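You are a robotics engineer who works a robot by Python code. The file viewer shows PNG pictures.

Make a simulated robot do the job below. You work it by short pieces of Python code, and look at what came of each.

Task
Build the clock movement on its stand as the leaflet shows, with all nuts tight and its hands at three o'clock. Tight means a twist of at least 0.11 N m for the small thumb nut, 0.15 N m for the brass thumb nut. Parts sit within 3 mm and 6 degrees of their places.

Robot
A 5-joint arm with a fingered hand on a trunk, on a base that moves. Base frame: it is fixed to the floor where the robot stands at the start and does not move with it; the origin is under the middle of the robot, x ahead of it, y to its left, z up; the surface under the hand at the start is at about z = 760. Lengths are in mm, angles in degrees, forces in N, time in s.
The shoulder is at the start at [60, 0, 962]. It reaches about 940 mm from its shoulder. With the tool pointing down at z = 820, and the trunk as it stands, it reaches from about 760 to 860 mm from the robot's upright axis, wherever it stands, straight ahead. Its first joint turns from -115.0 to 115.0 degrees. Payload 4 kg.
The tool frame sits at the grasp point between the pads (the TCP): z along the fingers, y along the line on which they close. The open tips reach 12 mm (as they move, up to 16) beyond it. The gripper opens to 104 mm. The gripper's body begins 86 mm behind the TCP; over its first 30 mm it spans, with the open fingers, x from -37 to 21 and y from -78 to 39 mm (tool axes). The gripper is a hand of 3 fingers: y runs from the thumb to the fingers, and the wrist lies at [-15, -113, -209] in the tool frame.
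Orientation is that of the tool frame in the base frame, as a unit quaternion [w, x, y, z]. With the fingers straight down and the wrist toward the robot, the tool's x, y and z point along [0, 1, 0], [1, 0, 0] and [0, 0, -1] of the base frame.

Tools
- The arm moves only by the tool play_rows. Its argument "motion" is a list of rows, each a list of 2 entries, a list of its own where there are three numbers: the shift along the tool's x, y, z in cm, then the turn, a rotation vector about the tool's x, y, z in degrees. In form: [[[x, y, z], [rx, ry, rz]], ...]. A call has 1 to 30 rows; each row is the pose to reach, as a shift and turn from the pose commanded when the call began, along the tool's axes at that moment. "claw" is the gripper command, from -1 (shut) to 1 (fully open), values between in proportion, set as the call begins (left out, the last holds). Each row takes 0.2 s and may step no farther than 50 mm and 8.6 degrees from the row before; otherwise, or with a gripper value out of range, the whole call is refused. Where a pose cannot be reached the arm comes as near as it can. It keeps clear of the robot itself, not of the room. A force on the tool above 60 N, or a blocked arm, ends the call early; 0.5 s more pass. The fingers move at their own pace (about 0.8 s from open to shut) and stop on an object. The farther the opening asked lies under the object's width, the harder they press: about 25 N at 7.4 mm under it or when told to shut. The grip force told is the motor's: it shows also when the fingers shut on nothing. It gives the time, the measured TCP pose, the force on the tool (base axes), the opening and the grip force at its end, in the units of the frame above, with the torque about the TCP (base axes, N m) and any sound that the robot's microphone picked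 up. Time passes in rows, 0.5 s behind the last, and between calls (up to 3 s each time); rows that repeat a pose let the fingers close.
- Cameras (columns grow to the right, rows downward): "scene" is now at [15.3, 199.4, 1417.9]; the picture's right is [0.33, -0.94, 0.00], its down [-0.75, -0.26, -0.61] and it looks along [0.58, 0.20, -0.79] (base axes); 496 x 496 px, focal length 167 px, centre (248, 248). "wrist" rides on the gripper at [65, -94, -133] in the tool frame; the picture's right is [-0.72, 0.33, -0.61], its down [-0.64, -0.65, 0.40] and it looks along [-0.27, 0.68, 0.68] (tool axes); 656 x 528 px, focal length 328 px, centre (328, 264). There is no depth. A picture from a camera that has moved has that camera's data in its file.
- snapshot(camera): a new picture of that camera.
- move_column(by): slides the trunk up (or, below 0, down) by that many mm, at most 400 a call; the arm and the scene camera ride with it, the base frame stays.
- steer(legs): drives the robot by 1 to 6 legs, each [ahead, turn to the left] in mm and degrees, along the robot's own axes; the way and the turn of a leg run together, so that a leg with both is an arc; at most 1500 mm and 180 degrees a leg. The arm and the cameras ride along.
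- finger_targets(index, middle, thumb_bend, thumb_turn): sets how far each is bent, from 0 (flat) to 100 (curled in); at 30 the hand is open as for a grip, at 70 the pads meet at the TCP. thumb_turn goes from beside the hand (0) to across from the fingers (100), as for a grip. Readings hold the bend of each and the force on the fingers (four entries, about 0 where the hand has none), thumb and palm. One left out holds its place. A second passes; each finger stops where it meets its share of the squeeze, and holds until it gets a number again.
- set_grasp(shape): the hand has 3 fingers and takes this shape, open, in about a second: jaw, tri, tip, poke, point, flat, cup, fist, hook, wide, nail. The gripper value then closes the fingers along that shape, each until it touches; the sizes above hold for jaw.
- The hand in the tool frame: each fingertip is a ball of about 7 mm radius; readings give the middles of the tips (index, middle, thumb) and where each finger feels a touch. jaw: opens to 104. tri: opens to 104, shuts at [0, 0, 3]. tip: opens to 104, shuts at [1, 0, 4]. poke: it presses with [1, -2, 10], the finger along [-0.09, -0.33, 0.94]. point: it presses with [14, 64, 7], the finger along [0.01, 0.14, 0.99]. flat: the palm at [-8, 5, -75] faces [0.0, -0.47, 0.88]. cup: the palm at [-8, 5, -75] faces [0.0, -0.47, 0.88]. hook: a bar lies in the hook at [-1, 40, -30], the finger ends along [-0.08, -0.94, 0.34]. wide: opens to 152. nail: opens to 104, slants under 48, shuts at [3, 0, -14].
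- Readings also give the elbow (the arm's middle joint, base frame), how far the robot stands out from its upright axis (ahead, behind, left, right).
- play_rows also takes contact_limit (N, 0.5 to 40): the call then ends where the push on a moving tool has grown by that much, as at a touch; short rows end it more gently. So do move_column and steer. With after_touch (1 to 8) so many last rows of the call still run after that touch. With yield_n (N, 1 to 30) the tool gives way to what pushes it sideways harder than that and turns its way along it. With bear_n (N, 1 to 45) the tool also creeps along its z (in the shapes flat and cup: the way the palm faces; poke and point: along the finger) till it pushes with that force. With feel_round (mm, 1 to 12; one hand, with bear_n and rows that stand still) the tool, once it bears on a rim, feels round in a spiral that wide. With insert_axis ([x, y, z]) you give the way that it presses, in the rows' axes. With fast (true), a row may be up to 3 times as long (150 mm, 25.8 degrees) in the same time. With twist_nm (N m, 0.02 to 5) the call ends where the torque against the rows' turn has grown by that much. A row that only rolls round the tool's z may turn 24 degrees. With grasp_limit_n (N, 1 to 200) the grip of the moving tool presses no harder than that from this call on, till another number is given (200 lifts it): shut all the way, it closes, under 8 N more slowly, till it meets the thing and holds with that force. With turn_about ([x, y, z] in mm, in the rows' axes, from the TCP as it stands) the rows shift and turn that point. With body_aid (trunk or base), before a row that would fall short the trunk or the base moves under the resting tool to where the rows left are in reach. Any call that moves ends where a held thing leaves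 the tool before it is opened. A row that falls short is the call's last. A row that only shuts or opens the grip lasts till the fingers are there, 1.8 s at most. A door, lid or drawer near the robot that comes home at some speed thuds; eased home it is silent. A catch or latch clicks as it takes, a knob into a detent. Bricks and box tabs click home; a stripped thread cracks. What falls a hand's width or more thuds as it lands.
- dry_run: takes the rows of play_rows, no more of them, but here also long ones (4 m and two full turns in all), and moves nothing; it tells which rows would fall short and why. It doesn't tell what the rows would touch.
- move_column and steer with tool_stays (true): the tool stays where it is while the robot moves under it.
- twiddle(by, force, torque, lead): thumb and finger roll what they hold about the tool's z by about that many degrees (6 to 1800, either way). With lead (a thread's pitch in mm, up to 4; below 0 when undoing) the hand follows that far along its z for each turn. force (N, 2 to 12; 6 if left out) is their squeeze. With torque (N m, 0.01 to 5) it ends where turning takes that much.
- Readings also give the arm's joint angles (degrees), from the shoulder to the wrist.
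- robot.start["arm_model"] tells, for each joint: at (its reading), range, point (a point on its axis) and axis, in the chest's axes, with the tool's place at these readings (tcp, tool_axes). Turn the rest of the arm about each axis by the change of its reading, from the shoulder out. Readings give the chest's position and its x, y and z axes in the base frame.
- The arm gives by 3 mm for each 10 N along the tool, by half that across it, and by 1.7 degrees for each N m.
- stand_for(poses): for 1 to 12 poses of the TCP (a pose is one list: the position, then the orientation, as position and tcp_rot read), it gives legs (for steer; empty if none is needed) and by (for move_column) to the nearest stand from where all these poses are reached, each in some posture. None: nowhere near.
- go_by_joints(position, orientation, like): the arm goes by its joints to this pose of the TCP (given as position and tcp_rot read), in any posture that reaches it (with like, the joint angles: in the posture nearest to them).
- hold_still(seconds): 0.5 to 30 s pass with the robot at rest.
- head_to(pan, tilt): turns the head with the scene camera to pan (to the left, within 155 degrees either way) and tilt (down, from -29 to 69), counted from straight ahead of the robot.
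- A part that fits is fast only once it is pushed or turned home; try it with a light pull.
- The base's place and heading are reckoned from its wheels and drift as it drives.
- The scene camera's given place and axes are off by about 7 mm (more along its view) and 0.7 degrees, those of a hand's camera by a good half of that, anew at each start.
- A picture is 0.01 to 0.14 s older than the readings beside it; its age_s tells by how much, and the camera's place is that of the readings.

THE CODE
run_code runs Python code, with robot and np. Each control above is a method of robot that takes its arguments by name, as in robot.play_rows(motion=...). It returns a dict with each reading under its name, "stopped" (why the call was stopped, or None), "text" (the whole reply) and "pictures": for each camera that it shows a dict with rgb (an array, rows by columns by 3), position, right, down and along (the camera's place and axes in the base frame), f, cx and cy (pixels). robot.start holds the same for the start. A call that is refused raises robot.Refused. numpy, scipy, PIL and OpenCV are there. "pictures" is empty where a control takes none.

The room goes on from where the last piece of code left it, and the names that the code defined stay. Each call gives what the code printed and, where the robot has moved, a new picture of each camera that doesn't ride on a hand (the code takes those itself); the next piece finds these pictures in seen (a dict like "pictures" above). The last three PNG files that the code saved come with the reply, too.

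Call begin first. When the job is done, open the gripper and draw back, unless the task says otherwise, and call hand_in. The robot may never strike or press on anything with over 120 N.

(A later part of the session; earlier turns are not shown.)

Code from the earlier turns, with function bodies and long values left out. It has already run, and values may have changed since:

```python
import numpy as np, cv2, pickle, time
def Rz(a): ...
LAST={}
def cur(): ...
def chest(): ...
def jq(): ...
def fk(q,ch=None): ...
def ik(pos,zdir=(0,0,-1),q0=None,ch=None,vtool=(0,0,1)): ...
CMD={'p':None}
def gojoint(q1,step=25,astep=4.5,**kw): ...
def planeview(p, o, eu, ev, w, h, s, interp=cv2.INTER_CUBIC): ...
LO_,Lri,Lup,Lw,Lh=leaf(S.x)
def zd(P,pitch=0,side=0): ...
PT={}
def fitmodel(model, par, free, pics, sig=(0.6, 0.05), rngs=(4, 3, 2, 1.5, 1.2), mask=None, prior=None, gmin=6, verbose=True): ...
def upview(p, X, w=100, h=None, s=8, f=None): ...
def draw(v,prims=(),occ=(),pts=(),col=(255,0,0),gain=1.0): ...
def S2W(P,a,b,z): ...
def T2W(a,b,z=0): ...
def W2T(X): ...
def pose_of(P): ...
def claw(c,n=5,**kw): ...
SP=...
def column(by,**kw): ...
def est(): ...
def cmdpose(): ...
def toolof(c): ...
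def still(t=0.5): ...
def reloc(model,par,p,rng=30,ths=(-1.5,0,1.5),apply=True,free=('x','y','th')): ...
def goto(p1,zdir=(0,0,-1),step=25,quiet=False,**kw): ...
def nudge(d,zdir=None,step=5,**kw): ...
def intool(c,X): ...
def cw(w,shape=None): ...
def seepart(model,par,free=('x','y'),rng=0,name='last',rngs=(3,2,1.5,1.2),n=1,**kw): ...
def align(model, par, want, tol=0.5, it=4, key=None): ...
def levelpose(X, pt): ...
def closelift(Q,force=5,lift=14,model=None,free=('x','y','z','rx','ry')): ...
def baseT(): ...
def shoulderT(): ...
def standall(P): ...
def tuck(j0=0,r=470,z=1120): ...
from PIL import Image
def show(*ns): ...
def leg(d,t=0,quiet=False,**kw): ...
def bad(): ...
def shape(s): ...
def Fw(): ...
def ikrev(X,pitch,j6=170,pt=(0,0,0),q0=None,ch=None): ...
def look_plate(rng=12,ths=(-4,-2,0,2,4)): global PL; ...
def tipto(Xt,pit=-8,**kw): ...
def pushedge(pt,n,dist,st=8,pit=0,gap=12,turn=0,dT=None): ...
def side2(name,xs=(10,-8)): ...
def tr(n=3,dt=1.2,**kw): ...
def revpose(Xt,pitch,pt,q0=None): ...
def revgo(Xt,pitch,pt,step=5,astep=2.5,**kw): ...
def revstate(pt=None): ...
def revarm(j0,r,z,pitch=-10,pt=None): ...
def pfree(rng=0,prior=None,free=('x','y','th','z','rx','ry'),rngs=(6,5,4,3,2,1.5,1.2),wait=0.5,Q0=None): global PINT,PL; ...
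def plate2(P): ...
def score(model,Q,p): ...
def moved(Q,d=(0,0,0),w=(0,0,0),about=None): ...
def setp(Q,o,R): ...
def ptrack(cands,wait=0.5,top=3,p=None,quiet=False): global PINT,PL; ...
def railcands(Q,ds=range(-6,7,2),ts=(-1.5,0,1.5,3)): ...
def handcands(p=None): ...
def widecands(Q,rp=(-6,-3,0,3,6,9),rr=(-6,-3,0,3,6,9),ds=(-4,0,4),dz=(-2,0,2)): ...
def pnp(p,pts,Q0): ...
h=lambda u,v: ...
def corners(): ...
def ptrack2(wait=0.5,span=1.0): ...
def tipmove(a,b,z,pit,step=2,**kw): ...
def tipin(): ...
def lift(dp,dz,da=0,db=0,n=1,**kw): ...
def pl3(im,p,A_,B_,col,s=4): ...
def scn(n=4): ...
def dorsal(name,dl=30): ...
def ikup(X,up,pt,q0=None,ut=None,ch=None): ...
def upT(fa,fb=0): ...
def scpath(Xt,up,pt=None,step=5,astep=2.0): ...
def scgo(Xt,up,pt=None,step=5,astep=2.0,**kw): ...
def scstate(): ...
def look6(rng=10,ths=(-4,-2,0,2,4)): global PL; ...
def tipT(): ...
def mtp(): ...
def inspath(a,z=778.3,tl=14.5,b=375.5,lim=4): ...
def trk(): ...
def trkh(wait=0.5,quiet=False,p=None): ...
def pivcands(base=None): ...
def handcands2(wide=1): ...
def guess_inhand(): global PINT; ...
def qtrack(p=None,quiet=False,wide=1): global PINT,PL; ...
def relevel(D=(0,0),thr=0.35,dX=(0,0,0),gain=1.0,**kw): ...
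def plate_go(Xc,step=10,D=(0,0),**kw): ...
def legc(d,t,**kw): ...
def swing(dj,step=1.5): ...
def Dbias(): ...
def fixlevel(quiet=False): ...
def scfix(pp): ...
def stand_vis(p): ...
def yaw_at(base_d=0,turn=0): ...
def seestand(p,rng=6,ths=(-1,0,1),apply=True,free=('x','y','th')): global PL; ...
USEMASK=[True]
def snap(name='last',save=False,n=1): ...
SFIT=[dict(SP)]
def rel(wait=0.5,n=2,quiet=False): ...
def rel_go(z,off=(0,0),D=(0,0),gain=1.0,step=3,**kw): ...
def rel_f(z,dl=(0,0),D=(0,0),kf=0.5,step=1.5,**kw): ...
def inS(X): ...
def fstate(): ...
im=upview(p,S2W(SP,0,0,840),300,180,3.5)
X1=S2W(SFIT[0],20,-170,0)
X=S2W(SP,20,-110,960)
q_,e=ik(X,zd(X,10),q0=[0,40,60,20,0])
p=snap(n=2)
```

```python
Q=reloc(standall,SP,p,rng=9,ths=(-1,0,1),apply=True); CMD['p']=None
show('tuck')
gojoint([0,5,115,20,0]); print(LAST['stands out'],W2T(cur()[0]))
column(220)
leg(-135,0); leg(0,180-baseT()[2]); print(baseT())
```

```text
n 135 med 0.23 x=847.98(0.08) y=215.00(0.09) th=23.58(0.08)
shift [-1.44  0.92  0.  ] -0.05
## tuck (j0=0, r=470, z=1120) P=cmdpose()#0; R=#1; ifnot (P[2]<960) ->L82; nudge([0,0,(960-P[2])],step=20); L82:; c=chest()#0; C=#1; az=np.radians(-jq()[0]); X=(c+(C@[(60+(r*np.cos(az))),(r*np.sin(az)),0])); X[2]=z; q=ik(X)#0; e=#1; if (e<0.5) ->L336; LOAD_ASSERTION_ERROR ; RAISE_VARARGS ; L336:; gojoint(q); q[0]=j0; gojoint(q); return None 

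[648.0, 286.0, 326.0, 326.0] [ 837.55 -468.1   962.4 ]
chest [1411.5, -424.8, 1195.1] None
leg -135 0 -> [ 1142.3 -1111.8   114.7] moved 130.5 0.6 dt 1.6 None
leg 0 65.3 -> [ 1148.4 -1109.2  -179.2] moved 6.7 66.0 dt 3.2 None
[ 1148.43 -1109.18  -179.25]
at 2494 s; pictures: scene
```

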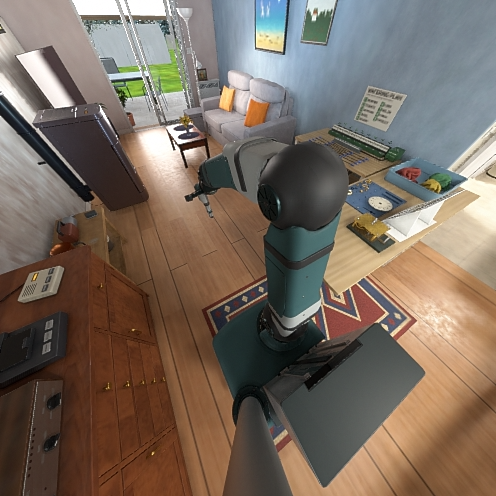

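```python
leg(620,0); leg(370,-45.5); leg(370,-45.5); b_=baseT(); leg(-60-b_[1],90-b_[2]); leg(0,-baseT()[2]); print(baseT())
```

```text
leg 620 0 -> [  536.3 -1120.8  -178.9] moved 612.2 0.3 dt 3.5 None
leg 370 -45.5 -> [ 211.2 -978.4  133.5] moved 354.9 -47.6 dt 3.3 None
leg 370 -45.5 -> [  84.3 -655.8   89.4] moved 346.7 -44.1 dt 2.8 None
leg 595.8 0.6 -> [ 94.1 -54.6  90. ] moved 601.2 0.6 dt 3.5 None
leg 0 -90.0 -> [ 95.  -49.7   1.3] moved 5.0 -88.7 dt 4.1 None
[ 95.03 -49.65   1.28]
at 2512 s; pictures: scene
```

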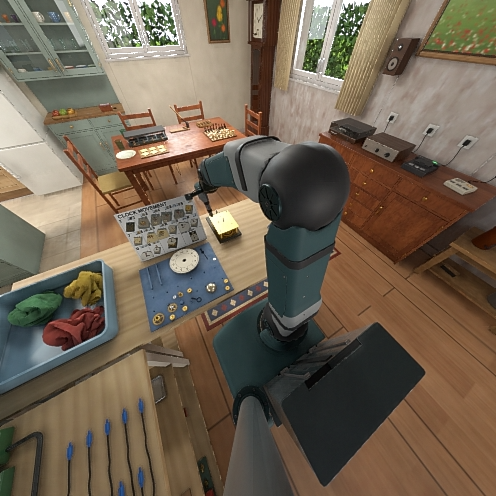

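```python
leg(110,-1)
ZPL=844.6
def standtop(P):
    dz=P.get('dz',0); R=Rz(P['th']); o=np.array([P['x'],P['y'],dz])
    W=lambda a,b,z:o+R@np.array([a,b,z],float)
    pr=[]; c=[(90.2,70.25),(-90.2,70.25),(-90.2,-70.25),(90.2,-70.25)]
    for k in range(4): pr.append(('seg',W(*c[k],ZPL),W(*c[(k+1)%4],ZPL),30))
    if P.get('feet',1):
        for a,b in ((-45,40),(-45,-40),(55,0)): pr.append(('circ',W(a,b,ZPL),2.55,8,R))
    pr.append(('cyl',W(126.2,0,815),W(126.2,0,833),5.8,6)); pr.append(('cyl',W(126.2,0,838),W(126.2,0,849),2.5,4))
    if P.get('arb',1): pr.append(('cyl',W(0,0,847),W(0,0,873),3.0,8)); pr.append(('cyl',W(0,0,880),W(0,0,891),2.1,4))
    pr.append(('seg',W(-101.5,81.9,777.7),W(-101.5,-81.9,777.7),25))
    return pr,[]
X=S2W(SP,-70,-40,930); q_,e=ik(X,zd(X,0)); print(q_,e); gojoint(q_); still(); p=snap(n=2)
Q=reloc(standtop,SP,p,rng=45,ths=(-3,-1.5,0,1.5,3),apply=False)
Image.fromarray(cv2.resize(draw(p,*standtop(Q)),None,fx=2,fy=2,interpolation=cv2.INTER_CUBIC)).save('w.png')
```

```text
leg 110 -1 -> [196.  -51.3   0.9] moved 101.0 -0.4 dt 1.5 None
[ 15.81  37.77 114.53  -9.35   0.02] 0.012277180837555971
n 198 med 0.11 x=866.65(0.05) y=212.36(0.04) th=23.82(0.04)
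shift [-17.49  10.83   0.  ] -0.29
at 2517 s; pictures: scene, w.png
```

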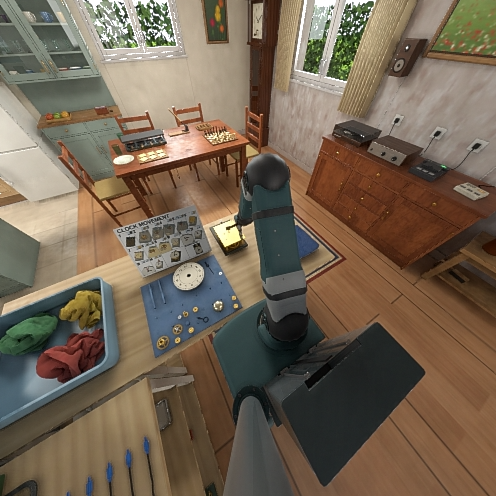

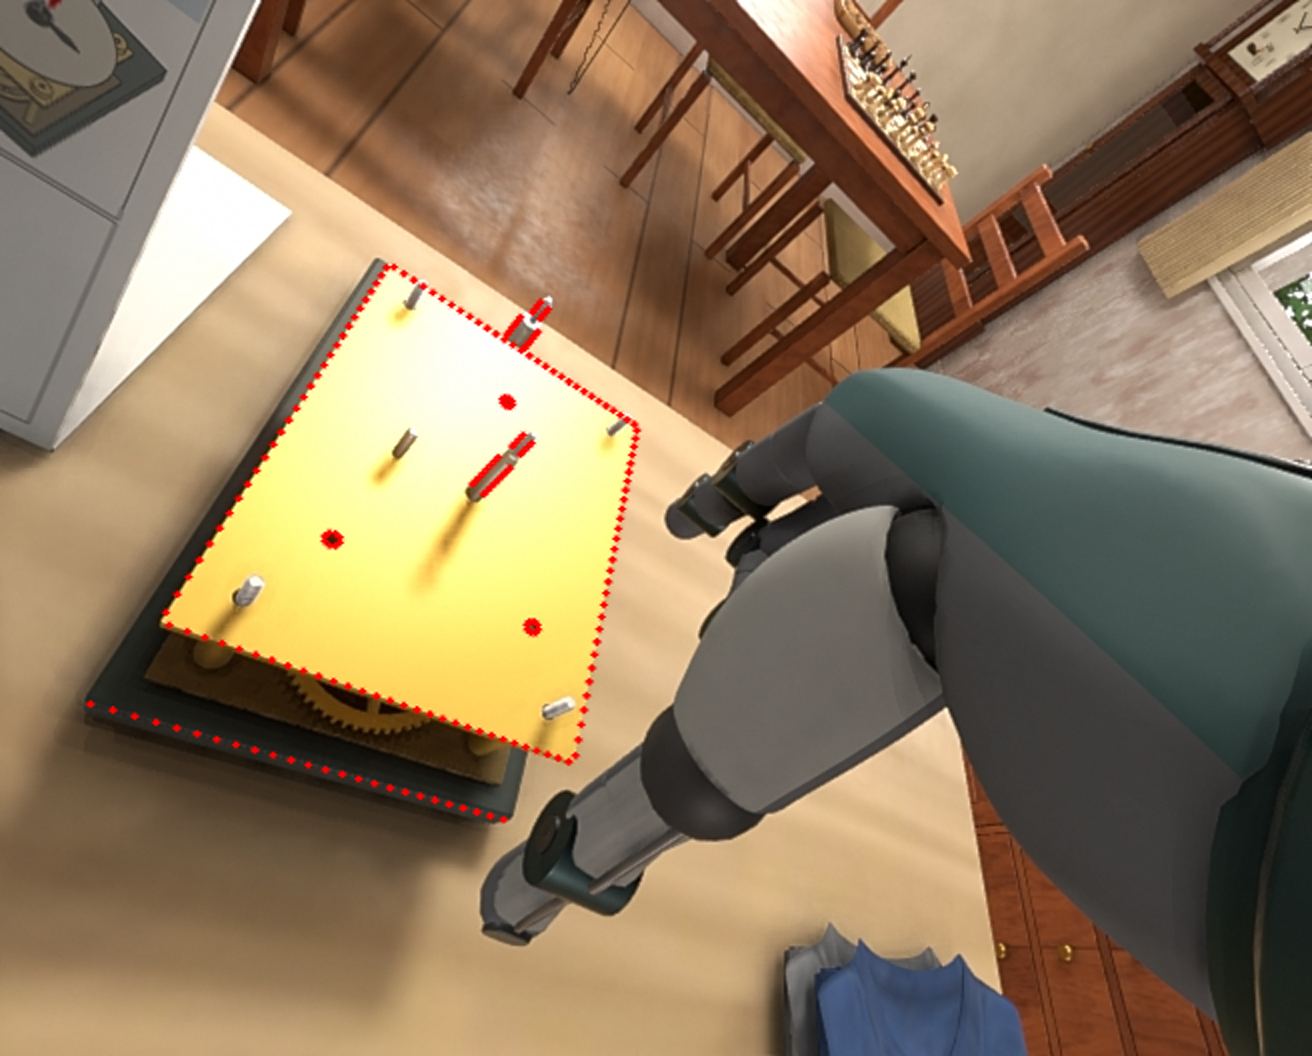

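```python
Q=reloc(standtop,SP,p,rng=45,ths=(-3,-1.5,0,1.5,3),apply=True); CMD['p']=None
print(baseT(),shoulderT(),W2T(est()[0]))
for n in ['pickwheel','closelift','cw','bring','look_held','servo_step','servo','slide','release','locate','seepart','align','heldfit','sethold','levelpose']: show(n)
```

```text
n 198 med 0.11 x=866.65(0.05) y=212.36(0.04) th=23.82(0.04)
shift [-17.49  10.83   0.  ] -0.29
[178.89 -37.09   0.58] [ 239.63  -36.28 1189.79] [ 773.09 -172.52  933.89]
## pickwheel (k, depth=3.5, force=5, want=(-0.3, 1.0), op=22, hover=40) B=WH[k]; X=pose_of(B)[0]; claw(cw(op),3); goto((X+[]+(0, 0, 110)),quiet=True); goto((X+[0,0,hover]),step=15,quiet=True); still(); Q=seepart(wheel,B,rng=8)#0; p=#1; print('moved',W2T((pose_of(Q)[0]-X))); B=Q; t=intool(p,pose_of(Q)[0]); d=(toolof(p)[1]@np.r_[((t[:2]-want),0)]); d[2]=-(t[2]-13); nudge(d,step=10); Q=align(wheel,B,np.array(want),tol=0.9,it=2)#0; p=#1; t=intool(p,pose_of(Q)[0]); r=nudge([0,0,-(t[2]+depth)],step=4,contact_limit=2.5); ifnot r['stopped'] ->L646; LOAD_ASSERTION_ERROR ; RAISE_VARARGS ; L646:; Q=align(wheel,Q,np.array(want),tol=0.8,it=3)#0; p=#1; return (Q,p) 

## closelift (Q, force=5, lift=14, model=None, free=('x', 'y', 'z', 'rx', 'ry')) if model ->L30; model; L30:; model=wheel; still(); sethold(model,dict(Q,rx=0,ry=0),snap()); r=claw(-1,10,grasp_limit_n=force); print(wtxt(r)); r=nudge([0,0,lift],step=3); r=still(1.5); print(wtxt(r)); c=snap(n=2); heldfit(c,free,rngs=(6, 5, 4, 3, 2, 1.5)); Q=heldfit(c,free,verbose=True); print(HELD['o'],HELD['R'][(:,2)]); return (Q,c) 

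## cw (w, shape=None) if shape ->L70; shape; L70:; return (((2*w)/{'wide',152}.get(LAST['shape'],104))-1) 

## bring (Xa, L, h0=70, via=None) nudge([0,0,(970-cmdpose()[0][2])],step=15); _IF_NONE via ->L88; goto(via,quiet=True); L88:; P=levelpose((Xa+[0,0,h0]),[0,0,-L])#0; R=#1; goto(P,R[(:,2)],step=20); c=look_held((Xa+[0,0,h0]),[0,0,-L],occf=occf)#0; Q=#1; e=#2; return (c,Q,e) 

## look_held (Xa, pt, occf=<function wheelocc at 0x7ffb94baa200>, model=None, par=None, free=('x', 'y', 'z', 'rx', 'ry')) still(); c=snap(n=2); locate(c,model,par,extra=occf(heldpar(c))); Q=heldfit(c,free); o=pose_of(Q)#0; R=#1; e=((o+(R@np.array(pt,float)))-Xa); print(' off(T)',W2T(e),'tilt(T)',np.degrees(W2T(R[(:,2)])[:2]),('th %.1f'%wrap((Q.get('th',0)-SP['th']))),'held',HELD['o'],'loc',locate.d,locate.n,('med %.2f'%fitmodel.med)); return (c,Q,e) 

## servo_step (c, X, pt, gain=1.0, **kw) Pd=levelpose(X,pt)#0; Rd=#1; Pm=toolof(c)#0; Rm=#1; Pc=cmdpose()#0; Rc=#1; z=(Rc[(:,2)]+(gain*(Rd[(:,2)]-Rm[(:,2)]))); return goto(*((Pc+(gain*(Pd-Pm))),z),**dict(('step', 'quiet'):5,True)+kw) 

## servo (X, pt, tol=0.45, ttol=0.8, it=6, **kw) L24:; i=each(range(it)); c=look_held(*(X,pt),**{}+kw)#0; Q=#1; e=#2; tl=np.degrees(np.linalg.norm(pose_of(Q)[1][(:2,2)])); ifnot (np.linalg.norm(e[:2])<tol) ->L320; ifnot (abs(e[2])<2) ->L320; if (tl<ttol) ->L336; L320:; ifnot (i==(it-1)) ->L340; L336:; ?; ->L498; L340:; ifnot (np.linalg.norm(e)>2) ->L428; <1.0>->L430; L428:; L430:; r=servo_step(c,X,pt,0.7,contact_limit=3); if r['stopped'] ->L462; ->L24; L462:; print(r['stopped']); ?; ->L498; L494:; ?; L498:; return (c,Q,e) 

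## slide (Xa, L, zend, slow=((4, -5),), st=6, lim=2.5, eng=-6, maxit=60, **kw) r=None; L28:; i=each(range(maxit)); c=look_held(*(Xa,[0,0,-L]),**{}+kw)#0; Q=#1; e=#2; o=pose_of(Q)[0]; rem=((o[2]-L)-zend); print(('   rem %.1f'%rem),'F',LAST['mean force']); if (rem<0.3) ->L216; ifnot r ->L220; ifnot r['stopped'] ->L220; L216:; ?; ->L596; L220:; s_=st; fine=False; L232:; hi=each(slow)#0; lo=#1; ifnot (e[2]>hi) ->L308; s_=min(s_,((e[2]-hi)+1)); ->L232; L308:; if (e[2]>lo) ->L330; ->L232; L330:; s_=1.2; fine=True; ->L232; L342:; ?; ifnot (e[2]>eng) ->L370; <e>->L376; L370:; L376:; d=(-0.6*(o-Xa)); d[2]=-min(s_,(rem+0.3)); ifnot fine ->L544; ifnot (e[2]>(eng+4)) ->L544; ifnot (np.linalg.norm(e[:2])>0.7) ->L544; d[2]=0; L544:; ifnot (rem<(st+1)) ->L576; <1.5>->L578; L576:; L578:; r=nudge(d,step=2.5,contact_limit=lim); ->L28; L592:; ?; L596:; return (c,Q,rem) 

## release (k, Q, Xa, up=90, op=15, model=None, free=('x', 'y', 'z', 'rx', 'ry'), name='a.png') if model ->L30; model; L30:; model=wheel; r=claw(cw(op),5); r=nudge([]+(0, 0, 16),step=4,contact_limit=3); if r['stopped'] ->L154; r=nudge([0,0,(up-16)],step=12,contact_limit=4); L154:; still(); c=snap(n=2); locate(c,extra=(doneocc()+wheelocc(Q))); Q=fitmodel(model,dict(Q,rx=0,ry=0),list(free),[c],sig=None,rngs=(3, 2, 1.5, 1.2))#0; cs=#1; print(k,'rest',W2T((pose_of(Q)[0]-(Xa*[]+(1, 1, 0))))); DONE[k]=dict(Q); overlay(c,pose_of(Q)[0],150,5,[stand(SP),model(Q)],name); return (Q,c) 

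## locate (c, model=None, par=None, extra=(), rngs=(4, 3, 2, 1.5, 1.2)) if model ->L34; model; L34:; model=stand; if par ->L64; par; L64:; par=SP; m={pr=model(P)#0; oc=#1; return (pr,(list(oc)+list(extra)))}; Q=fitmodel(m,par,[],[c],sig=(1.0, 0.06),rngs=rngs,verbose=False)#0; cs=#1; d=(cs[0]['position']-c['position']); c.update(mkcam(cs[0]['position'],camR(cs[0]))); locate.d=d; locate.n=sum({?; L10:; a=each(.0); YIELD_VALUE ; len(a[1]); ->L10; L52:; ?; return None; RERAISE }<fitmodel.data>); return c 

## seepart (model, par, free=('x', 'y'), rng=0, name='last', rngs=(3, 2, 1.5, 1.2), n=1, **kw) p=snap(name,n=n); ifnot rng ->L58; <coarse(model,par,p,rng,1)>->L60; L58:; L60:; Q=par; Q=fitmodel(*(model,Q,list(free),[p]),**dict(('sig', 'rngs'):None,rngs)+kw)#0; cs=#1; return (Q,p) 

## align (model, par, want, tol=0.5, it=4, key=None) L24:; i=each(range(it)); still(); Q=seepart(model,par,verbose=False)#0; p=#1; NOT_NONE key ->L118; <pose_of(Q)[0]>->L132; L118:; L132:; t=intool(p,key(Q)); e=np.r_[((t[:2]-want[:2]),0)]; print(' part in tool',t,('med %.2f'%fitmodel.med)); if (np.linalg.norm(e)<tol) ->L348; ifnot (i==(it-1)) ->L356; L348:; ?; return (Q,p); L356:; d=(toolof(p)[1]@e); d[2]=0; nudge(d); ->L24; L426:; ?; return (Q,p) 

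## heldfit (c, free=('x', 'y', 'z', 'rx', 'ry'), rngs=(3, 2, 1.5, 1.2), prior=None, verbose=False) Q0=heldpar(c); c2=dict(c); st=c['state']; m=c['mask'].copy(); ifnot ('r' in Q0) ->L394; ifnot (Q0['r']<15) ->L394; u=proj(c,pose_of(Q0)[0]); k=np.zeros_like(m); cv2.circle(k,(int(u[0]),int(u[1])),int(((Q0['r']*1.9)+4)),255,-1); m=(m|=(k&thumbmask(st['fingertips'],st['shape']))); L394:; c2['mask']=m; mod={pr=HELD['model'](P)#0; oc=#1; return (pr,(list(oc)+EXTRA))}; if prior ->L490; prior; L490:; Q=fitmodel(mod,Q0,list(free),[c2],sig=None,rngs=rngs,prior=dict(x=2,y=2,z=0.6,rx=3,ry=3,th=5),verbose=verbose)#0; cs=#1; sethold(HELD['model'],Q,c); return Q 

## sethold (model, Q, c) P=toolof(c)#0; R=#1; o=pose_of(Q)#0; Ro=#1; HELD.update(model=model,par=dict(Q),o=(R.T@(o-P)),R=(R.T@Ro)); return None 

## levelpose (X, pt) up=HELD['R'][(:,2)]; t=(HELD['o']+(HELD['R']@np.array(pt,float))); P=(np.array(X,float)+[]+(0, 0, 30)); q=jq(); L230:; i=each(range(4)); q=ik(P,(0, 0, 1),q0=q,vtool=up)#0; e=#1; R=fk(q)[1]; P=(X-(R@t)); ->L230; L306:; ?; if (e<0.5) ->L336; LOAD_ASSERTION_ERROR ; RAISE_VARARGS ; L336:; return (P,R)
at 2517 s; pictures: none, as the robot has not moved
```

```python
tuck(-15,r=470,z=1000)
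X=T2W(730,200,900); q_,e=ik(X,zd(X,25)); print(q_,e); gojoint(q_); still(); pL=snap(n=3)
im=planeview(pL,LO_+Lup*Lh/2+T2W(12,0,0),Lri,-Lup,460,330,3.0)
Image.fromarray(im).save('a.png')
```

```text
[-23.91  47.86 125.83 -55.67   1.16] 0.013359705594161471
at 2525 s; pictures: scene, a.png
```

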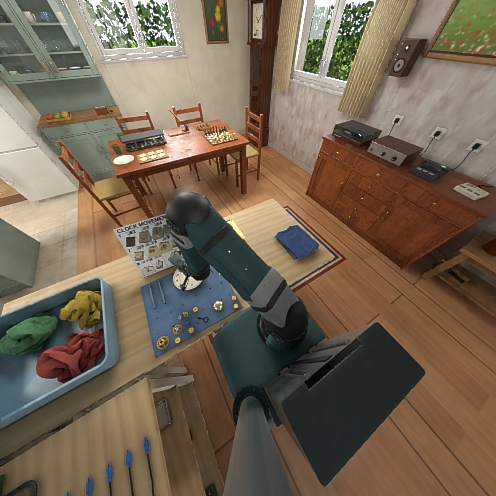

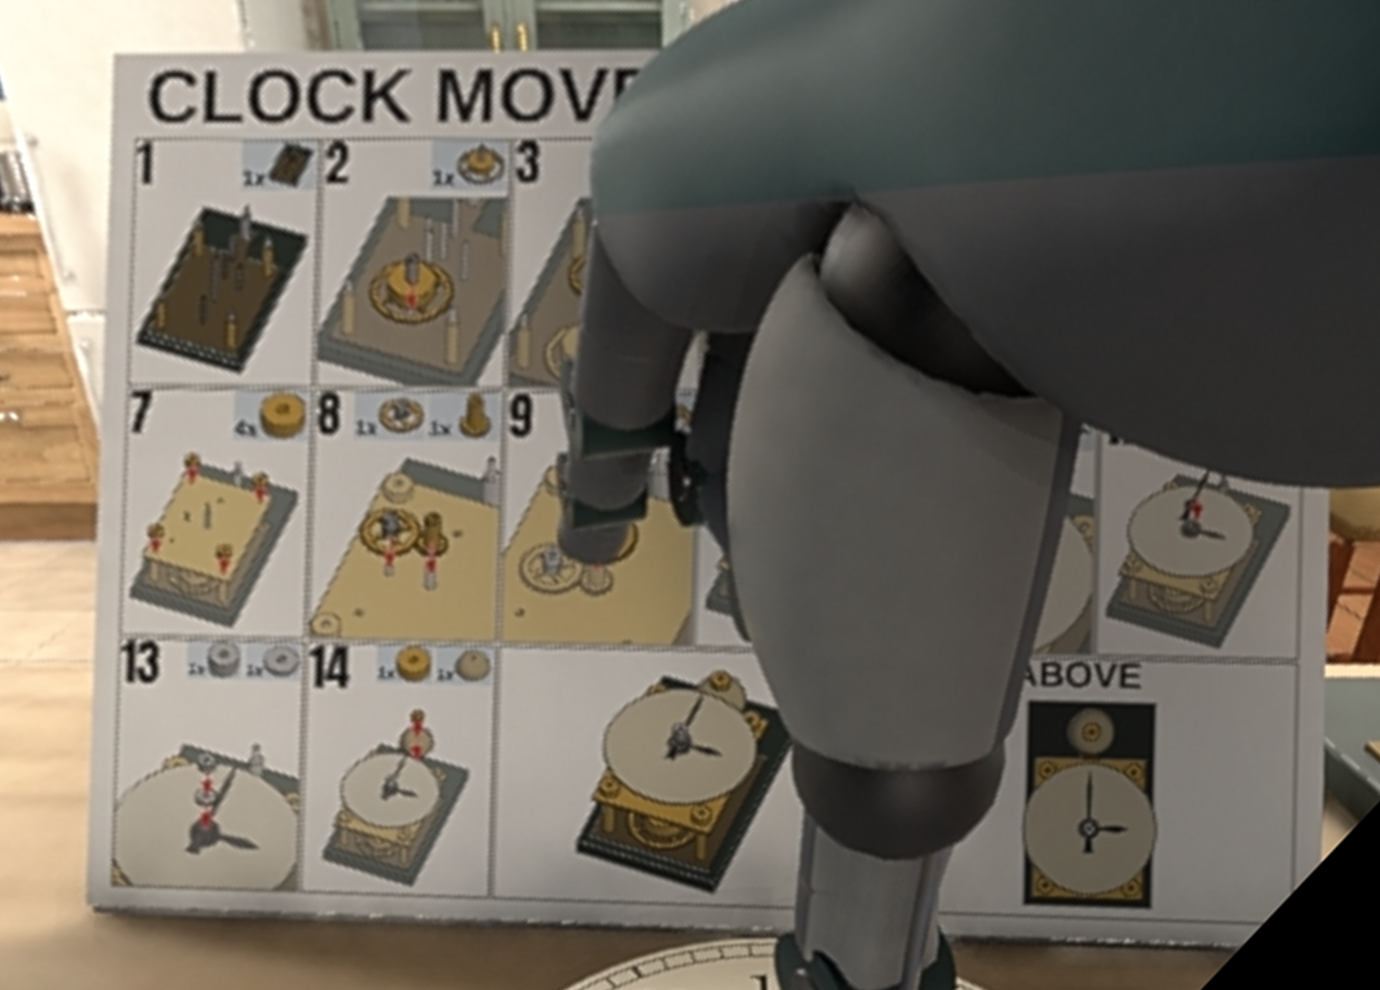

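```python
print({k:W2T(v).round(1).tolist() for k,v in PT.items()})
c,C=chest()
tg={k:np.array(PT[k]) for k in PT}
for nm,(a_,b_) in dict(p1=(75,55),p2=(75,-55),p3=(-75,55),p4=(-75,-55),bell=(126,0)).items(): tg[nm]=S2W(SP,a_,b_,860)
for dz in (0,60,120):
    out=[]
    for k,X in tg.items():
        q_,e=ik(X,(0,0,-1),q0=[0,60,100,0,0],ch=(c+[0,0,dz],C)); out.append('%s:%s%s'%(k,q_[:4].round(0).astype(int).tolist(),'' if e<0.5 else ' X%.0f'%e))
    print(dz,' '.join(out))
```

```text
{'FL': [784.4, -87.7, 860.9], 'FR': [787.1, -198.3, 858.0], 'BL': [935.2, -88.1, 858.8], 'BR': [935.1, -197.7, 859.0], 'barrel': [605.4, 182.5, 820.9], 'centre': [595.6, 393.2, 819.1], 'third': [606.5, 37.0, 820.3], 'escape': [595.3, 262.4, 821.1], 'anchor': [606.0, 104.4, 819.8], 'bell': [496.5, 103.8, 791.1], 'pFL': [769.8, -73.4, 786.3], 'pFR': [771.7, -212.2, 781.3], 'sBL': [1025.2, -62.2, 777.0], 'sFR': [762.6, -224.0, 775.6], 'FLsh': [785.9, -88.0, 840.9], 'minute': [492.4, 316.7, 785.6], 'cannon': [540.1, 261.5, 796.7], 'hour': [472.7, 391.7, 788.1], 'n1': [456.0, 261.9, 777.4], 'n2': [444.3, 328.1, 778.7], 'n3': [536.8, 211.7, 777.3], 'n4': [494.0, 16.3, 778.9], 'n5': [451.1, 25.0, 776.0], 'sn': [540.0, 292.1, 777.5], 'washer': [663.7, 16.0, 769.2], 'hh': [467.0, 184.5, 770.4], 'hht': [499.4, 221.7, 770.8], 'mh': [746.9, 62.5, 772.5], 'mht': [675.0, 52.2, 771.5], 'dial': [727.8, 187.0, 792.5], 'plFR': [631.4, 293.0, 786.9], 'plBR': [811.4, 294.3, 783.3], 'plBL': [808.3, 431.4, 784.4], 'plFL': [629.7, 430.7, 786.6], 'stud': [719.3, 394.9, 802.0]}
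0 FL:[7, 48, 112, -17] FR:[18, 50, 107, -14] BL:[6, 63, 75, 5] BR:[14, 66, 70, 8] barrel:[-29, 49, 132, -38] centre:[-49, 55, 107, -19] third:[-9, 49, 140, -46] escape:[-38, 50, 125, -32] anchor:[-19, 49, 137, -43] bell:[9, 73, 54, 16] pFL:[6, 59, 110, -25] pFR:[20, 61, 103, -21] sBL:[3, 101, 12, 30] X4 sFR:[21, 62, 104, -22] FLsh:[7, 51, 111, -19] minute:[-52, 56, 127, -40] cannon:[-43, 53, 130, -41] hour:[-59, 56, 118, -32] n1:[-52, 58, 137, -51] n2:[-58, 57, 129, -43] n3:[-37, 57, 134, -48] n4:[-8, 67, 147, -71] X20 n5:[-12, 76, 147, -80] X39 sn:[-45, 57, 125, -39] washer:[-5, 59, 127, -42] hh:[-41, 62, 143, -62] hht:[-42, 59, 136, -52] mh:[-9, 60, 111, -28] mht:[-9, 58, 124, -39] dial:[-23, 58, 109, -24] plFR:[-38, 58, 114, -28] plBR:[-29, 69, 80, -6] plBL:[-38, 80, 54, 9] plFL:[-49, 64, 93, -14] stud:[-40, 65, 85, -7] p1:[6, 63, 75, 5] p2:[14, 66, 69, 8] p3:[7, 48, 112, -17] p4:[18, 50, 107, -14]
60 FL:[7, 57, 108, -22] FR:[18, 59, 103, -19] BL:[6, 72, 70, 2] BR:[14, 74, 64, 5] barrel:[-29, 60, 126, -43] centre:[-49, 64, 102, -23] third:[-9, 61, 134, -52] escape:[-38, 60, 120, -37] anchor:[-19, 61, 131, -49] bell:[9, 82, 47, 14] pFL:[6, 68, 103, -29] pFR:[20, 70, 97, -24] sBL:[3, 106, 12, 23] X22 sFR:[21, 71, 97, -25] FLsh:[7, 60, 106, -23] minute:[-52, 66, 120, -44] cannon:[-43, 64, 124, -45] hour:[-59, 67, 112, -35] n1:[-52, 69, 129, -55] n2:[-58, 68, 122, -47] n3:[-37, 69, 126, -52] n4:[-8, 77, 141, -76] n5:[-12, 83, 144, -84] sn:[-45, 68, 118, -43] washer:[-5, 69, 119, -46] hh:[-41, 73, 134, -65] hht:[-42, 71, 128, -56] mh:[-9, 70, 104, -31] mht:[-9, 69, 117, -43] dial:[-23, 67, 103, -27] plFR:[-38, 67, 107, -32] plBR:[-29, 78, 72, -8] plBL:[-38, 90, 43, 10] plFL:[-49, 73, 87, -16] stud:[-40, 74, 79, -10] p1:[6, 72, 70, 2] p2:[14, 74, 64, 5] p3:[7, 57, 107, -22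] p4:[18, 59, 103, -19]
120 FL:[7, 67, 102, -26] FR:[18, 68, 97, -22] BL:[6, 81, 63, 0] BR:[14, 83, 56, 4] barrel:[-29, 71, 118, -46] centre:[-49, 74, 95, -25] third:[-9, 72, 126, -55] escape:[-38, 71, 112, -40] anchor:[-19, 72, 123, -52] bell:[9, 93, 34, 16] pFL:[6, 78, 95, -30] pFR:[20, 80, 89, -26] sBL:[3, 110, 12, 17] X44 sFR:[21, 81, 89, -27] FLsh:[7, 70, 99, -26] minute:[-52, 77, 112, -46] cannon:[-43, 75, 116, -48] hour:[-59, 77, 104, -37] n1:[-52, 80, 120, -57] n2:[-58, 78, 114, -49] n3:[-37, 79, 118, -54] n4:[-8, 88, 132, -76] n5:[-12, 93, 134, -83] sn:[-45, 78, 109, -44] washer:[-5, 80, 111, -47] hh:[-41, 84, 125, -66] hht:[-42, 81, 119, -57] mh:[-9, 80, 96, -33] mht:[-9, 79, 108, -45] dial:[-23, 77, 95, -29] plFR:[-38, 77, 99, -34] plBR:[-29, 88, 62, -8] plBL:[-38, 111, 12, 20] plFL:[-49, 82, 78, -17] stud:[-40, 83, 71, -11] p1:[6, 81, 62, 0] p2:[14, 83, 56, 4] p3:[7, 67, 101, -25] p4:[18, 68, 97, -22]
at 2525 s; pictures: none, as the robot has not moved
```

```python
goto(T2W(640,200,920),zd(T2W(640,200,920),0),quiet=True)
column(60)
shape('tip'); print(LAST['fingertips'],LAST['bend'])
TIPS={}
for w_ in (50,40,34,24,16):
    claw(cw(w_),4); TIPS[w_]=np.array(LAST['fingertips']); print(w_,LAST['fingertips'],LAST['grip_width'])
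claw(cw(44),4)
X=np.array(PT['n3']); goto(X+[0,0,100],quiet=True); goto(X+[0,0,35],step=15,quiet=True); still(); p=snap(n=3)
Image.fromarray(cv2.resize(p['rgb'],None,fx=2,fy=2,interpolation=cv2.INTER_CUBIC)).save('w.png')
v=upview(p,X,70,70,10); Image.fromarray(draw(v,pts=[X])).save('a.png')
```

```text
chest [221.2, 165.6, 1248.6] None
[[0.5, 58.3, 2.2], [-8.9, -4.3, -47.6], [0.0, -58.8, 2.2]] [30.0, 93.0, 33.0, 97.0]
50 [[0.4, 31.4, 4.0], [-8.9, -4.3, -47.6], [0.1, -32.2, 3.0]] 49.3
40 [[-0.3, 27.3, 3.6], [-8.9, -4.3, -47.6], [-0.1, -27.6, 3.0]] 38.7
34 [[-0.3, 23.4, 3.9], [-8.9, -4.3, -47.6], [0.7, -24.2, 2.8]] 33.2
24 [[-0.6, 19.5, 2.8], [-8.9, -4.3, -47.6], [0.0, -18.6, 2.8]] 26.5
16 [[1.8, 15.9, 4.3], [-8.9, -4.3, -47.6], [-0.7, -15.9, 2.9]] 12.9
at 2542 s; pictures: scene, w.png, a.png
```

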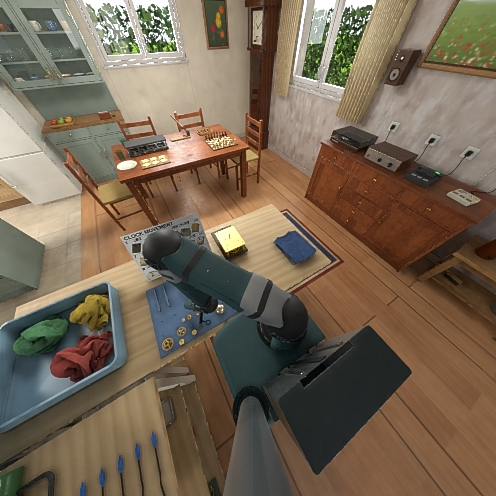

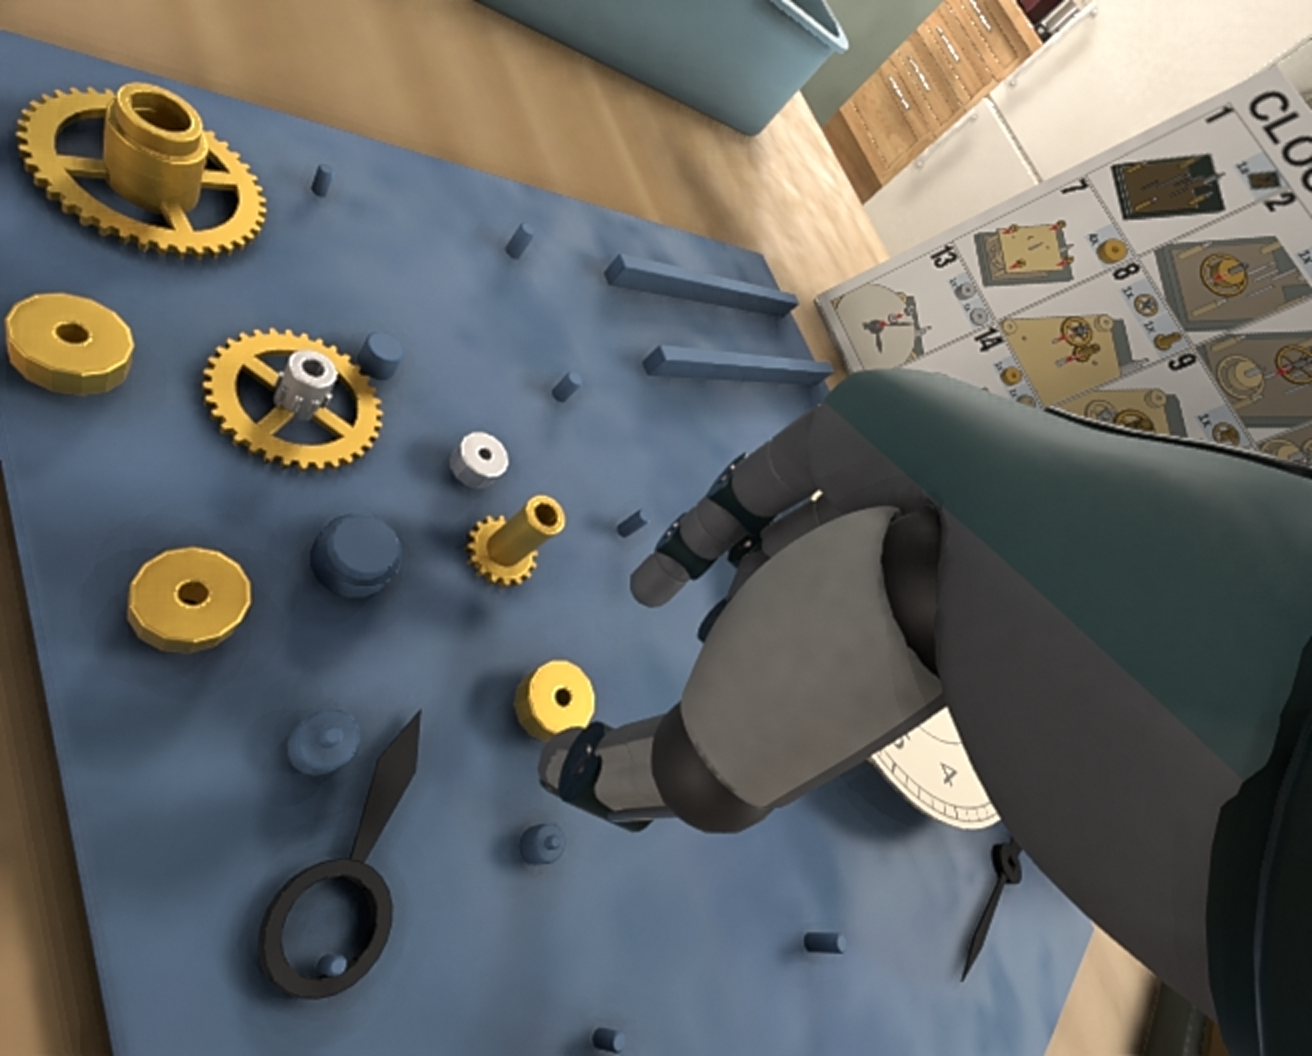

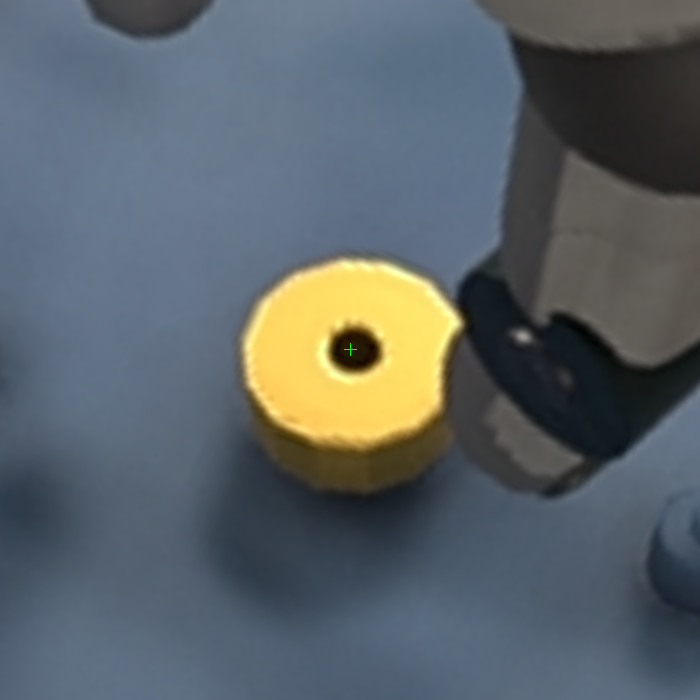

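```python
def nut(P):
    o,R=pose_of(P); W=lambda a,b,z:o+R@np.array([a,b,z],float)
    pr=[('circ',W(0,0,0),P['r'],36,R),('circ',W(0,0,0),P['rb'],14,R),('near',W(0,0,-P['h']),P['r'],14,R)]
    return pr,[]
pA=p
nudge(T2W(-14,-14,25),step=15); still(); pB=snap(n=3)
N3=dict(x=X[0],y=X[1],z=X[2],r=11,rb=2.6,h=9.5,rx=0,ry=0,th=0)
Q,cs=fitmodel(nut,N3,['x','y','z','r','rb','h'],[pA,pB],sig=(0.3,0.03),rngs=(3,2,1.5,1.2),prior=dict(z=1.5))
print(W2T(pose_of(Q)[0]))
Image.fromarray(np.hstack([draw(upview(c_,X,50,50,10),*nut(Q)) for c_ in cs])).save('a.png')
show('thumbmask'); show('occluded'); show('heldpar'); show('intool'); show('wtxt')
```

```text
n 118 med 0.12 x=406.87(0.88) y=408.92(0.53) z=777.41(1.45) r=11.10(0.10) rb=2.60(0.07) h=8.89(0.24)
[536.77 211.26 777.41]
## thumbmask (tips, shape, mg=1) m=np.full((528, 656),255,np.uint8); c=mkcam(CAMt2,CAMR2); cv2.fillPoly(m,[np.array([]+((400, 205), (428, 178), (656, 220), (656, 528), (600, 528), (470, 362), (375, 402), (328, 365), (345, 300), (385, 265)))],0); t=np.array(tips[2],float); ifnot (shape=='nail') ->L390; ip=np.array([t[0],(t[1]-24),-21]); mc=np.array([]+(0, -40, -54.0)); ->L540; L390:; ip=np.array([t[0],((0.62*t[1])-19),(t[2]-23)]); mc=np.array([0,((0.25*t[1])-32),-54.0]); L540:; L560:; A=each(((t,ip,8,9.5),(ip,mc,9.5,11)))#0; B=#1; r0=#2; r1=#3; L618:; s_=each(np.linspace(0,1,12)); X=((A*(1-s_))+(B*s_)); u=proj(c,X); cv2.circle(m,(int(u[0]),int(u[1])),int((((((r0*(1-s_))+(r1*s_))*327.5)/((X-CAMt2)@CAMR2[(:,2)]))+mg)),0,-1); ->L618; L878:; ?; ->L560; L886:; ?; return m 

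## occluded (P, C, occ, own=0.6) bad=np.zeros(len(P),bool); D=(C-P); L84:; x=each(occ)#0; y=#1; z0=#2; z1=#3; r=#4; dz=np.where((abs(D[(:,2)])<1e-06),1e-06,D[(:,2)]); ta=((z0-P[(:,2)])/dz); tb=((z1-P[(:,2)])/dz); t0=np.clip(np.minimum(ta,tb),0,1); t1=np.clip(np.maximum(ta,tb),0,1); q=(np.array([x,y])-P[(:,:2)]); t=np.clip(((q*D[(:,:2)]).sum(1)/(D[(:,:2)]**2).sum(1)),t0,t1); dist=np.linalg.norm((q-(t[(:,None)]*D[(:,:2)])),axis=1); mine=(np.linalg.norm(q,axis=1)<(r+own)); bad=(bad|=((t1>(t0+0.0001))&np.where(mine,(dist<(r-own)),(dist<(r+1.2))))); ->L84; L918:; ?; return bad 

## heldpar (c=None) _IF_NONE c ->L30; <toolof(c)>->L48; L30:; L48:; P=est()#0; R=#1; return setpose(HELD['par'],(P+(R@HELD['o'])),(R@HELD['R'])) 

## intool (c, X) P=toolof(c)#0; R=#1; return (R.T@(np.array(X,float)-P)) 

## wtxt (r) L56:; l=each(r['text'].split('\n')); ifnot any({?; L12:; k=each(.0); YIELD_VALUE ; l.startswith(k); ->L12; L60:; ?; return None; RERAISE }<('position', 'tcp_rot', 'joint angles', 'elbow', 'joints allow', 'trunk', 'robot x', 'stands', 'chest', 'head pan', 'clock')>) ->L118; ->L56; L118:; app l; ->L56; L126:; []; l=l; return ?; ?; l=?; RERAISE
at 2543 s; pictures: scene, a.png
```

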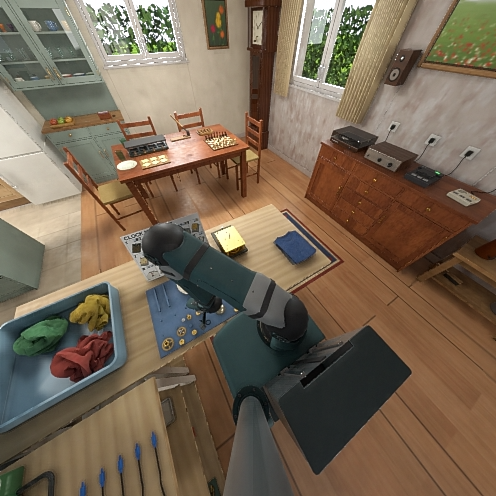

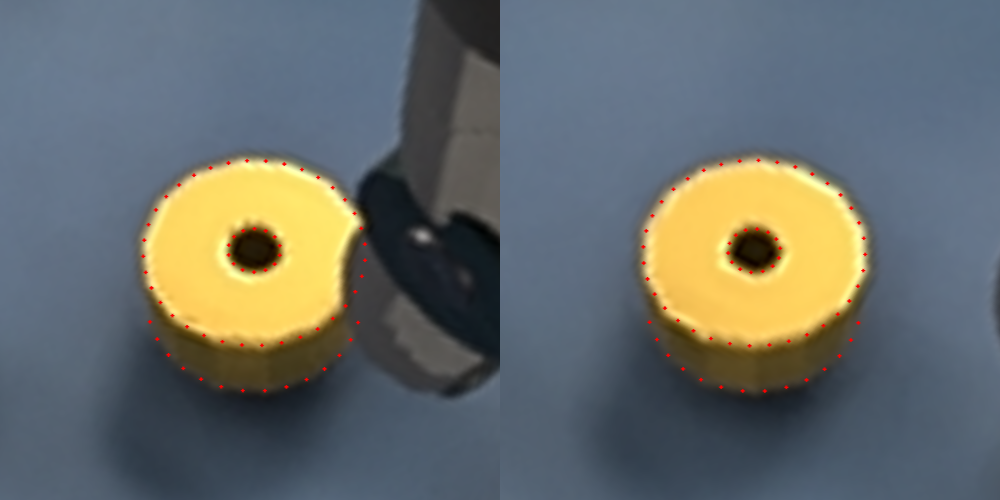

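```python
NUT0=dict(Q); NUT0.update(r=11.1,rb=2.6,h=9.0,z=776.8)
def tipsmid():
    t=np.array(LAST['fingertips']); return (t[0]+t[2])/2
def overpart(model,B,want=(0,0),hover=30,rng=6,zt=None):
    X=pose_of(B)[0]; goto(X+[0,0,hover],step=15,quiet=True); still()
    Q,p=seepart(model,B,rng=rng); print('moved',W2T(pose_of(Q)[0]-X).round(1))
    t=intool(p,pose_of(Q)[0]); d=toolof(p)[1]@np.r_[t[:2]-want,0]; d[2]=-(t[2]-(zt or 14)); nudge(d,step=8)
    Q,p=align(model,Q,np.array(want,float),tol=0.7,it=3); return Q,p
claw(cw(34),4); print(LAST['fingertips'])
Q,p=overpart(nut,NUT0,want=(0,0),zt=15)
r=nudge([0,0,-16],step=2,contact_limit=1.5); still(); print(W2T(est()[0]),Fw(),LAST.get('touch'),LAST['fingertips'])
Q,p=seepart(nut,Q); print(intool(p,pose_of(Q)[0]))
Image.fromarray(draw(upview(p,pose_of(Q)[0],70,70,10),*nut(Q))).save('a.png')
```

```text
[[0.0, 22.3, 3.9], [-8.9, -4.3, -47.6], [0.2, -24.8, 3.4]]
n 50 med 0.11 x=407.75(0.07) y=409.16(0.08)
moved [ 0.9 -0.1  0. ]
 part in tool [ 1.7   1.23 15.95] med 0.16
 part in tool [ 0.09  0.01 15.87] med 0.15
STOPPED stopped in row 7: the force on the tool changed by as much as was asked; the commanded pose now lies on the row's line, as far along as the tool got
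[536.17 212.07 781.76] [-0.13 -0.14  0.1 ] [[3.3, 25.5, 11.8], None, None] [[0.6, 24.1, 4.6], [-8.9, -4.3, -47.6], [0.2, -24.8, 3.4]]
n 55 med 0.22 x=407.46(0.07) y=409.14(0.07)
[-1.24  0.17  4.8 ]
at 2552 s; pictures: scene, a.png
```

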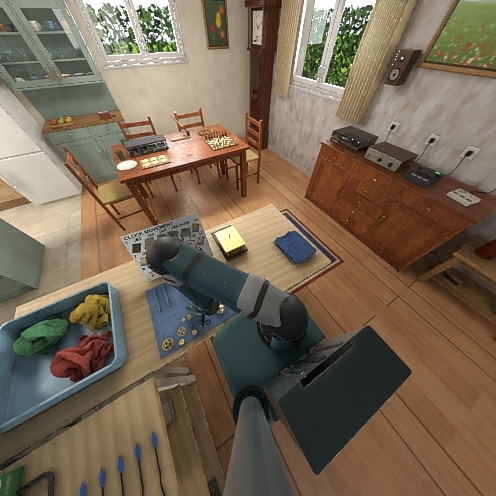

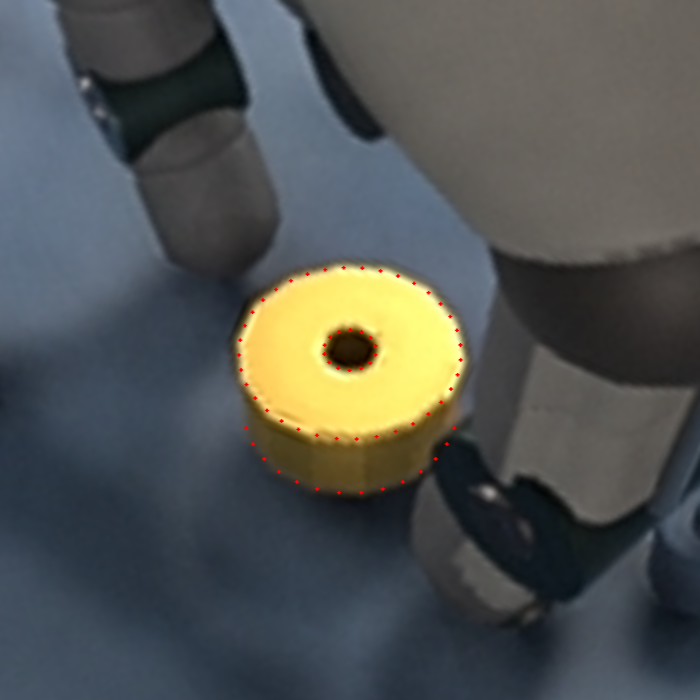

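```python
t=intool(p,pose_of(Q)[0]); nudge(toolof(p)[1]@np.r_[t[:2]-[0.3,0],0]*[1,1,0],step=2)
Q,c=closelift(Q,force=5,lift=14,model=nut)
Image.fromarray(draw(upview(c,pose_of(Q)[0],70,70,10),*nut(Q))).save('a.png')
```

```text
['ft_force: [-0.1, -0.4, 1.5]', 'mean force: [0.25, 0.38, 1.76]', 'moment: [0.04, 0.01, 0.0]', 'grip_width: 13.8', 'grip_force: 4.2', 'shape: tip', 'bend: [63.0, 99.0, 64.0, 100.0]', 'finger forces: [6.2, 0.1, 0.0, 0.0, 4.9, 0.0]', 'fingertips: [[-0.6, 14.0, 3.2], [-7.9, -2.1, -56.6], [0.1, -17.7, 4.1]]', 'touch: [[-0.2, 11.3, 5.1], -, [0.6, -12.1, 3.1]]']
['ft_force: [0.5, 0.0, -1.0]', 'mean force: [-0.22, 0.15, -0.38]', 'moment: [-0.01, 0.0, 0.03]', 'grip_width: 13.7', 'grip_force: 5.1', 'shape: tip', 'bend: [64.0, 99.0, 64.0, 100.0]', 'finger forces: [4.9, 0.0, 0.0, 0.1, 4.9, 0.1]', 'fingertips: [[-0.6, 14.0, 3.2], [-7.9, -2.1, -56.6], [0.1, -17.7, 4.1]]', 'touch: [[0.2, 8.6, 4.4], -, [1.3, -11.6, 2.9]]']
n 49 med 0.13 x=408.36(0.34) y=410.01(0.21) z=790.76(0.49) rx=-0.13(1.12) ry=-2.11(0.70)
[1.3  0.92 5.55] [ 0.03 -0.02 -1.  ]
at 2558 s; pictures: scene, a.png
```

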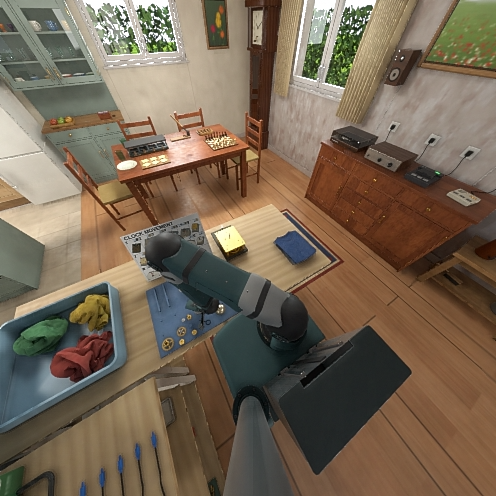

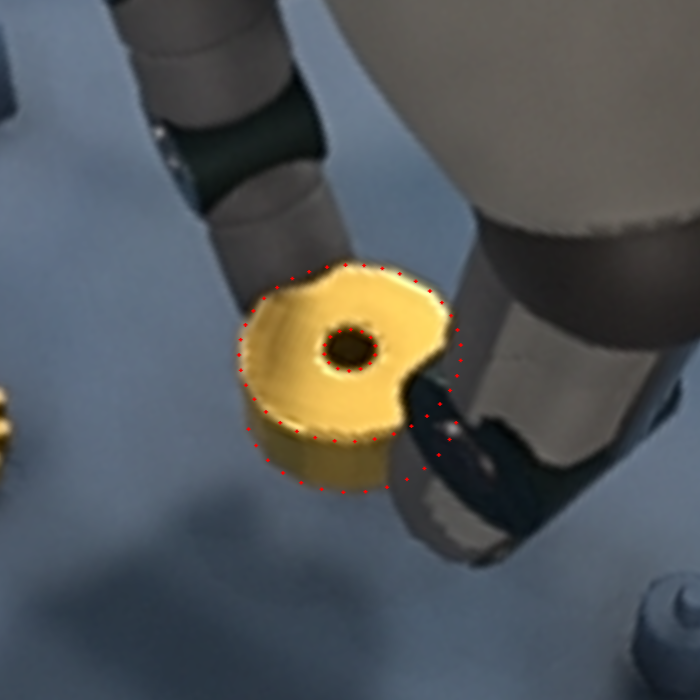

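```python
PILL={'NL':(-75,55),'NR':(-75,-55),'FL':(75,55),'FR':(75,-55)}
NUTON={}   # name -> top z of nut on that stud
SP.update(px=0.0,py=0.0,pth=0.0)
EXTRA2={'arb':1,'feet':1,'mstud':1,'bellpost':1}
def standtop(P):
    dz=P.get('dz',0); R=Rz(P['th']); o=np.array([P['x'],P['y'],dz])
    W=lambda a,b,z:o+R@np.array([a,b,z],float)
    Rp=Rz(P['pth']); Wp=lambda a,b,z:W(*(Rp@np.array([a,b,z],float)+[P['px'],P['py'],0]))
    pr=[]; oc=[]; c=[(90.2,70.25),(-90.2,70.25),(-90.2,-70.25),(90.2,-70.25)]
    for k in range(4): pr.append(('seg',Wp(*c[k],ZPL),Wp(*c[(k+1)%4],ZPL),36))
    if EXTRA2['feet']:
        for a,b in ((-45,40),(-45,-40),(55,0)): pr.append(('circ',Wp(a,b,ZPL),2.55,8,R))
    if EXTRA2['mstud']: pr.append(('cyl',Wp(0,33.05,846),Wp(0,33.05,858),2.35,5))
    for k,(a,b) in PILL.items():
        X=W(a,b,0)
        if k in NUTON: oc.append((X[0],X[1],NUTON[k]-9,NUTON[k],11.5)); pr.append(('circ',W(a,b,NUTON[k]),11.1,20,R))
        else: pr.append(('cyl',W(a,b,846.5),W(a,b,856.5),2.5,7))
    if EXTRA2['bellpost']: pr.append(('cyl',W(126.2,0,815),W(126.2,0,833),5.8,6)); pr.append(('cyl',W(126.2,0,838),W(126.2,0,849),2.5,4))
    if EXTRA2['arb']: pr.append(('cyl',W(0,0,847),W(0,0,873),3.0,10)); pr.append(('cyl',W(0,0,880),W(0,0,891),2.1,5))
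    return pr,oc+list(OCC2)
OCC2=[]
def nutocc(Q):
    o=pose_of(Q)[0]; return [(o[0],o[1],o[2]-Q['h'],o[2],Q['r']+1)]
Xa=S2W(SP,*PILL['NL'],858.6)
nudge([0,0,940-cmdpose()[0][2]],step=15)
goto(T2W(700,-40,950),quiet=True)
P,R=levelpose(Xa+T2W(-10,-30,45),[0,0,-9]); goto(P,R[:,2],step=20,quiet=True); still(); c=snap(n=3)
Q,cs=fitmodel(standtop,SP,['x','y','th','px','py','pth'],[c],sig=None,rngs=(4,3,2,1.5,1.2),prior=dict(px=1,py=1,pth=0.5))
print(W2T([Q['x']-SP['x'],Q['y']-SP['y'],0]))
Image.fromarray(cv2.resize(draw(c,*standtop(Q)),None,fx=2,fy=2,interpolation=cv2.INTER_CUBIC)).save('w.png')
Image.fromarray(upview(c,Xa-[0,0,7],30,30,20)['rgb']).save('a.png')
```

```text
n 198 med 0.19 x=846.32(0.64) y=214.31(0.08) th=23.55(0.05) px=0.32(0.58) py=0.38(0.30) pth=-0.05(0.08)
[-0.35 -0.88  0.  ]
at 2566 s; pictures: scene, w.png, a.png
```

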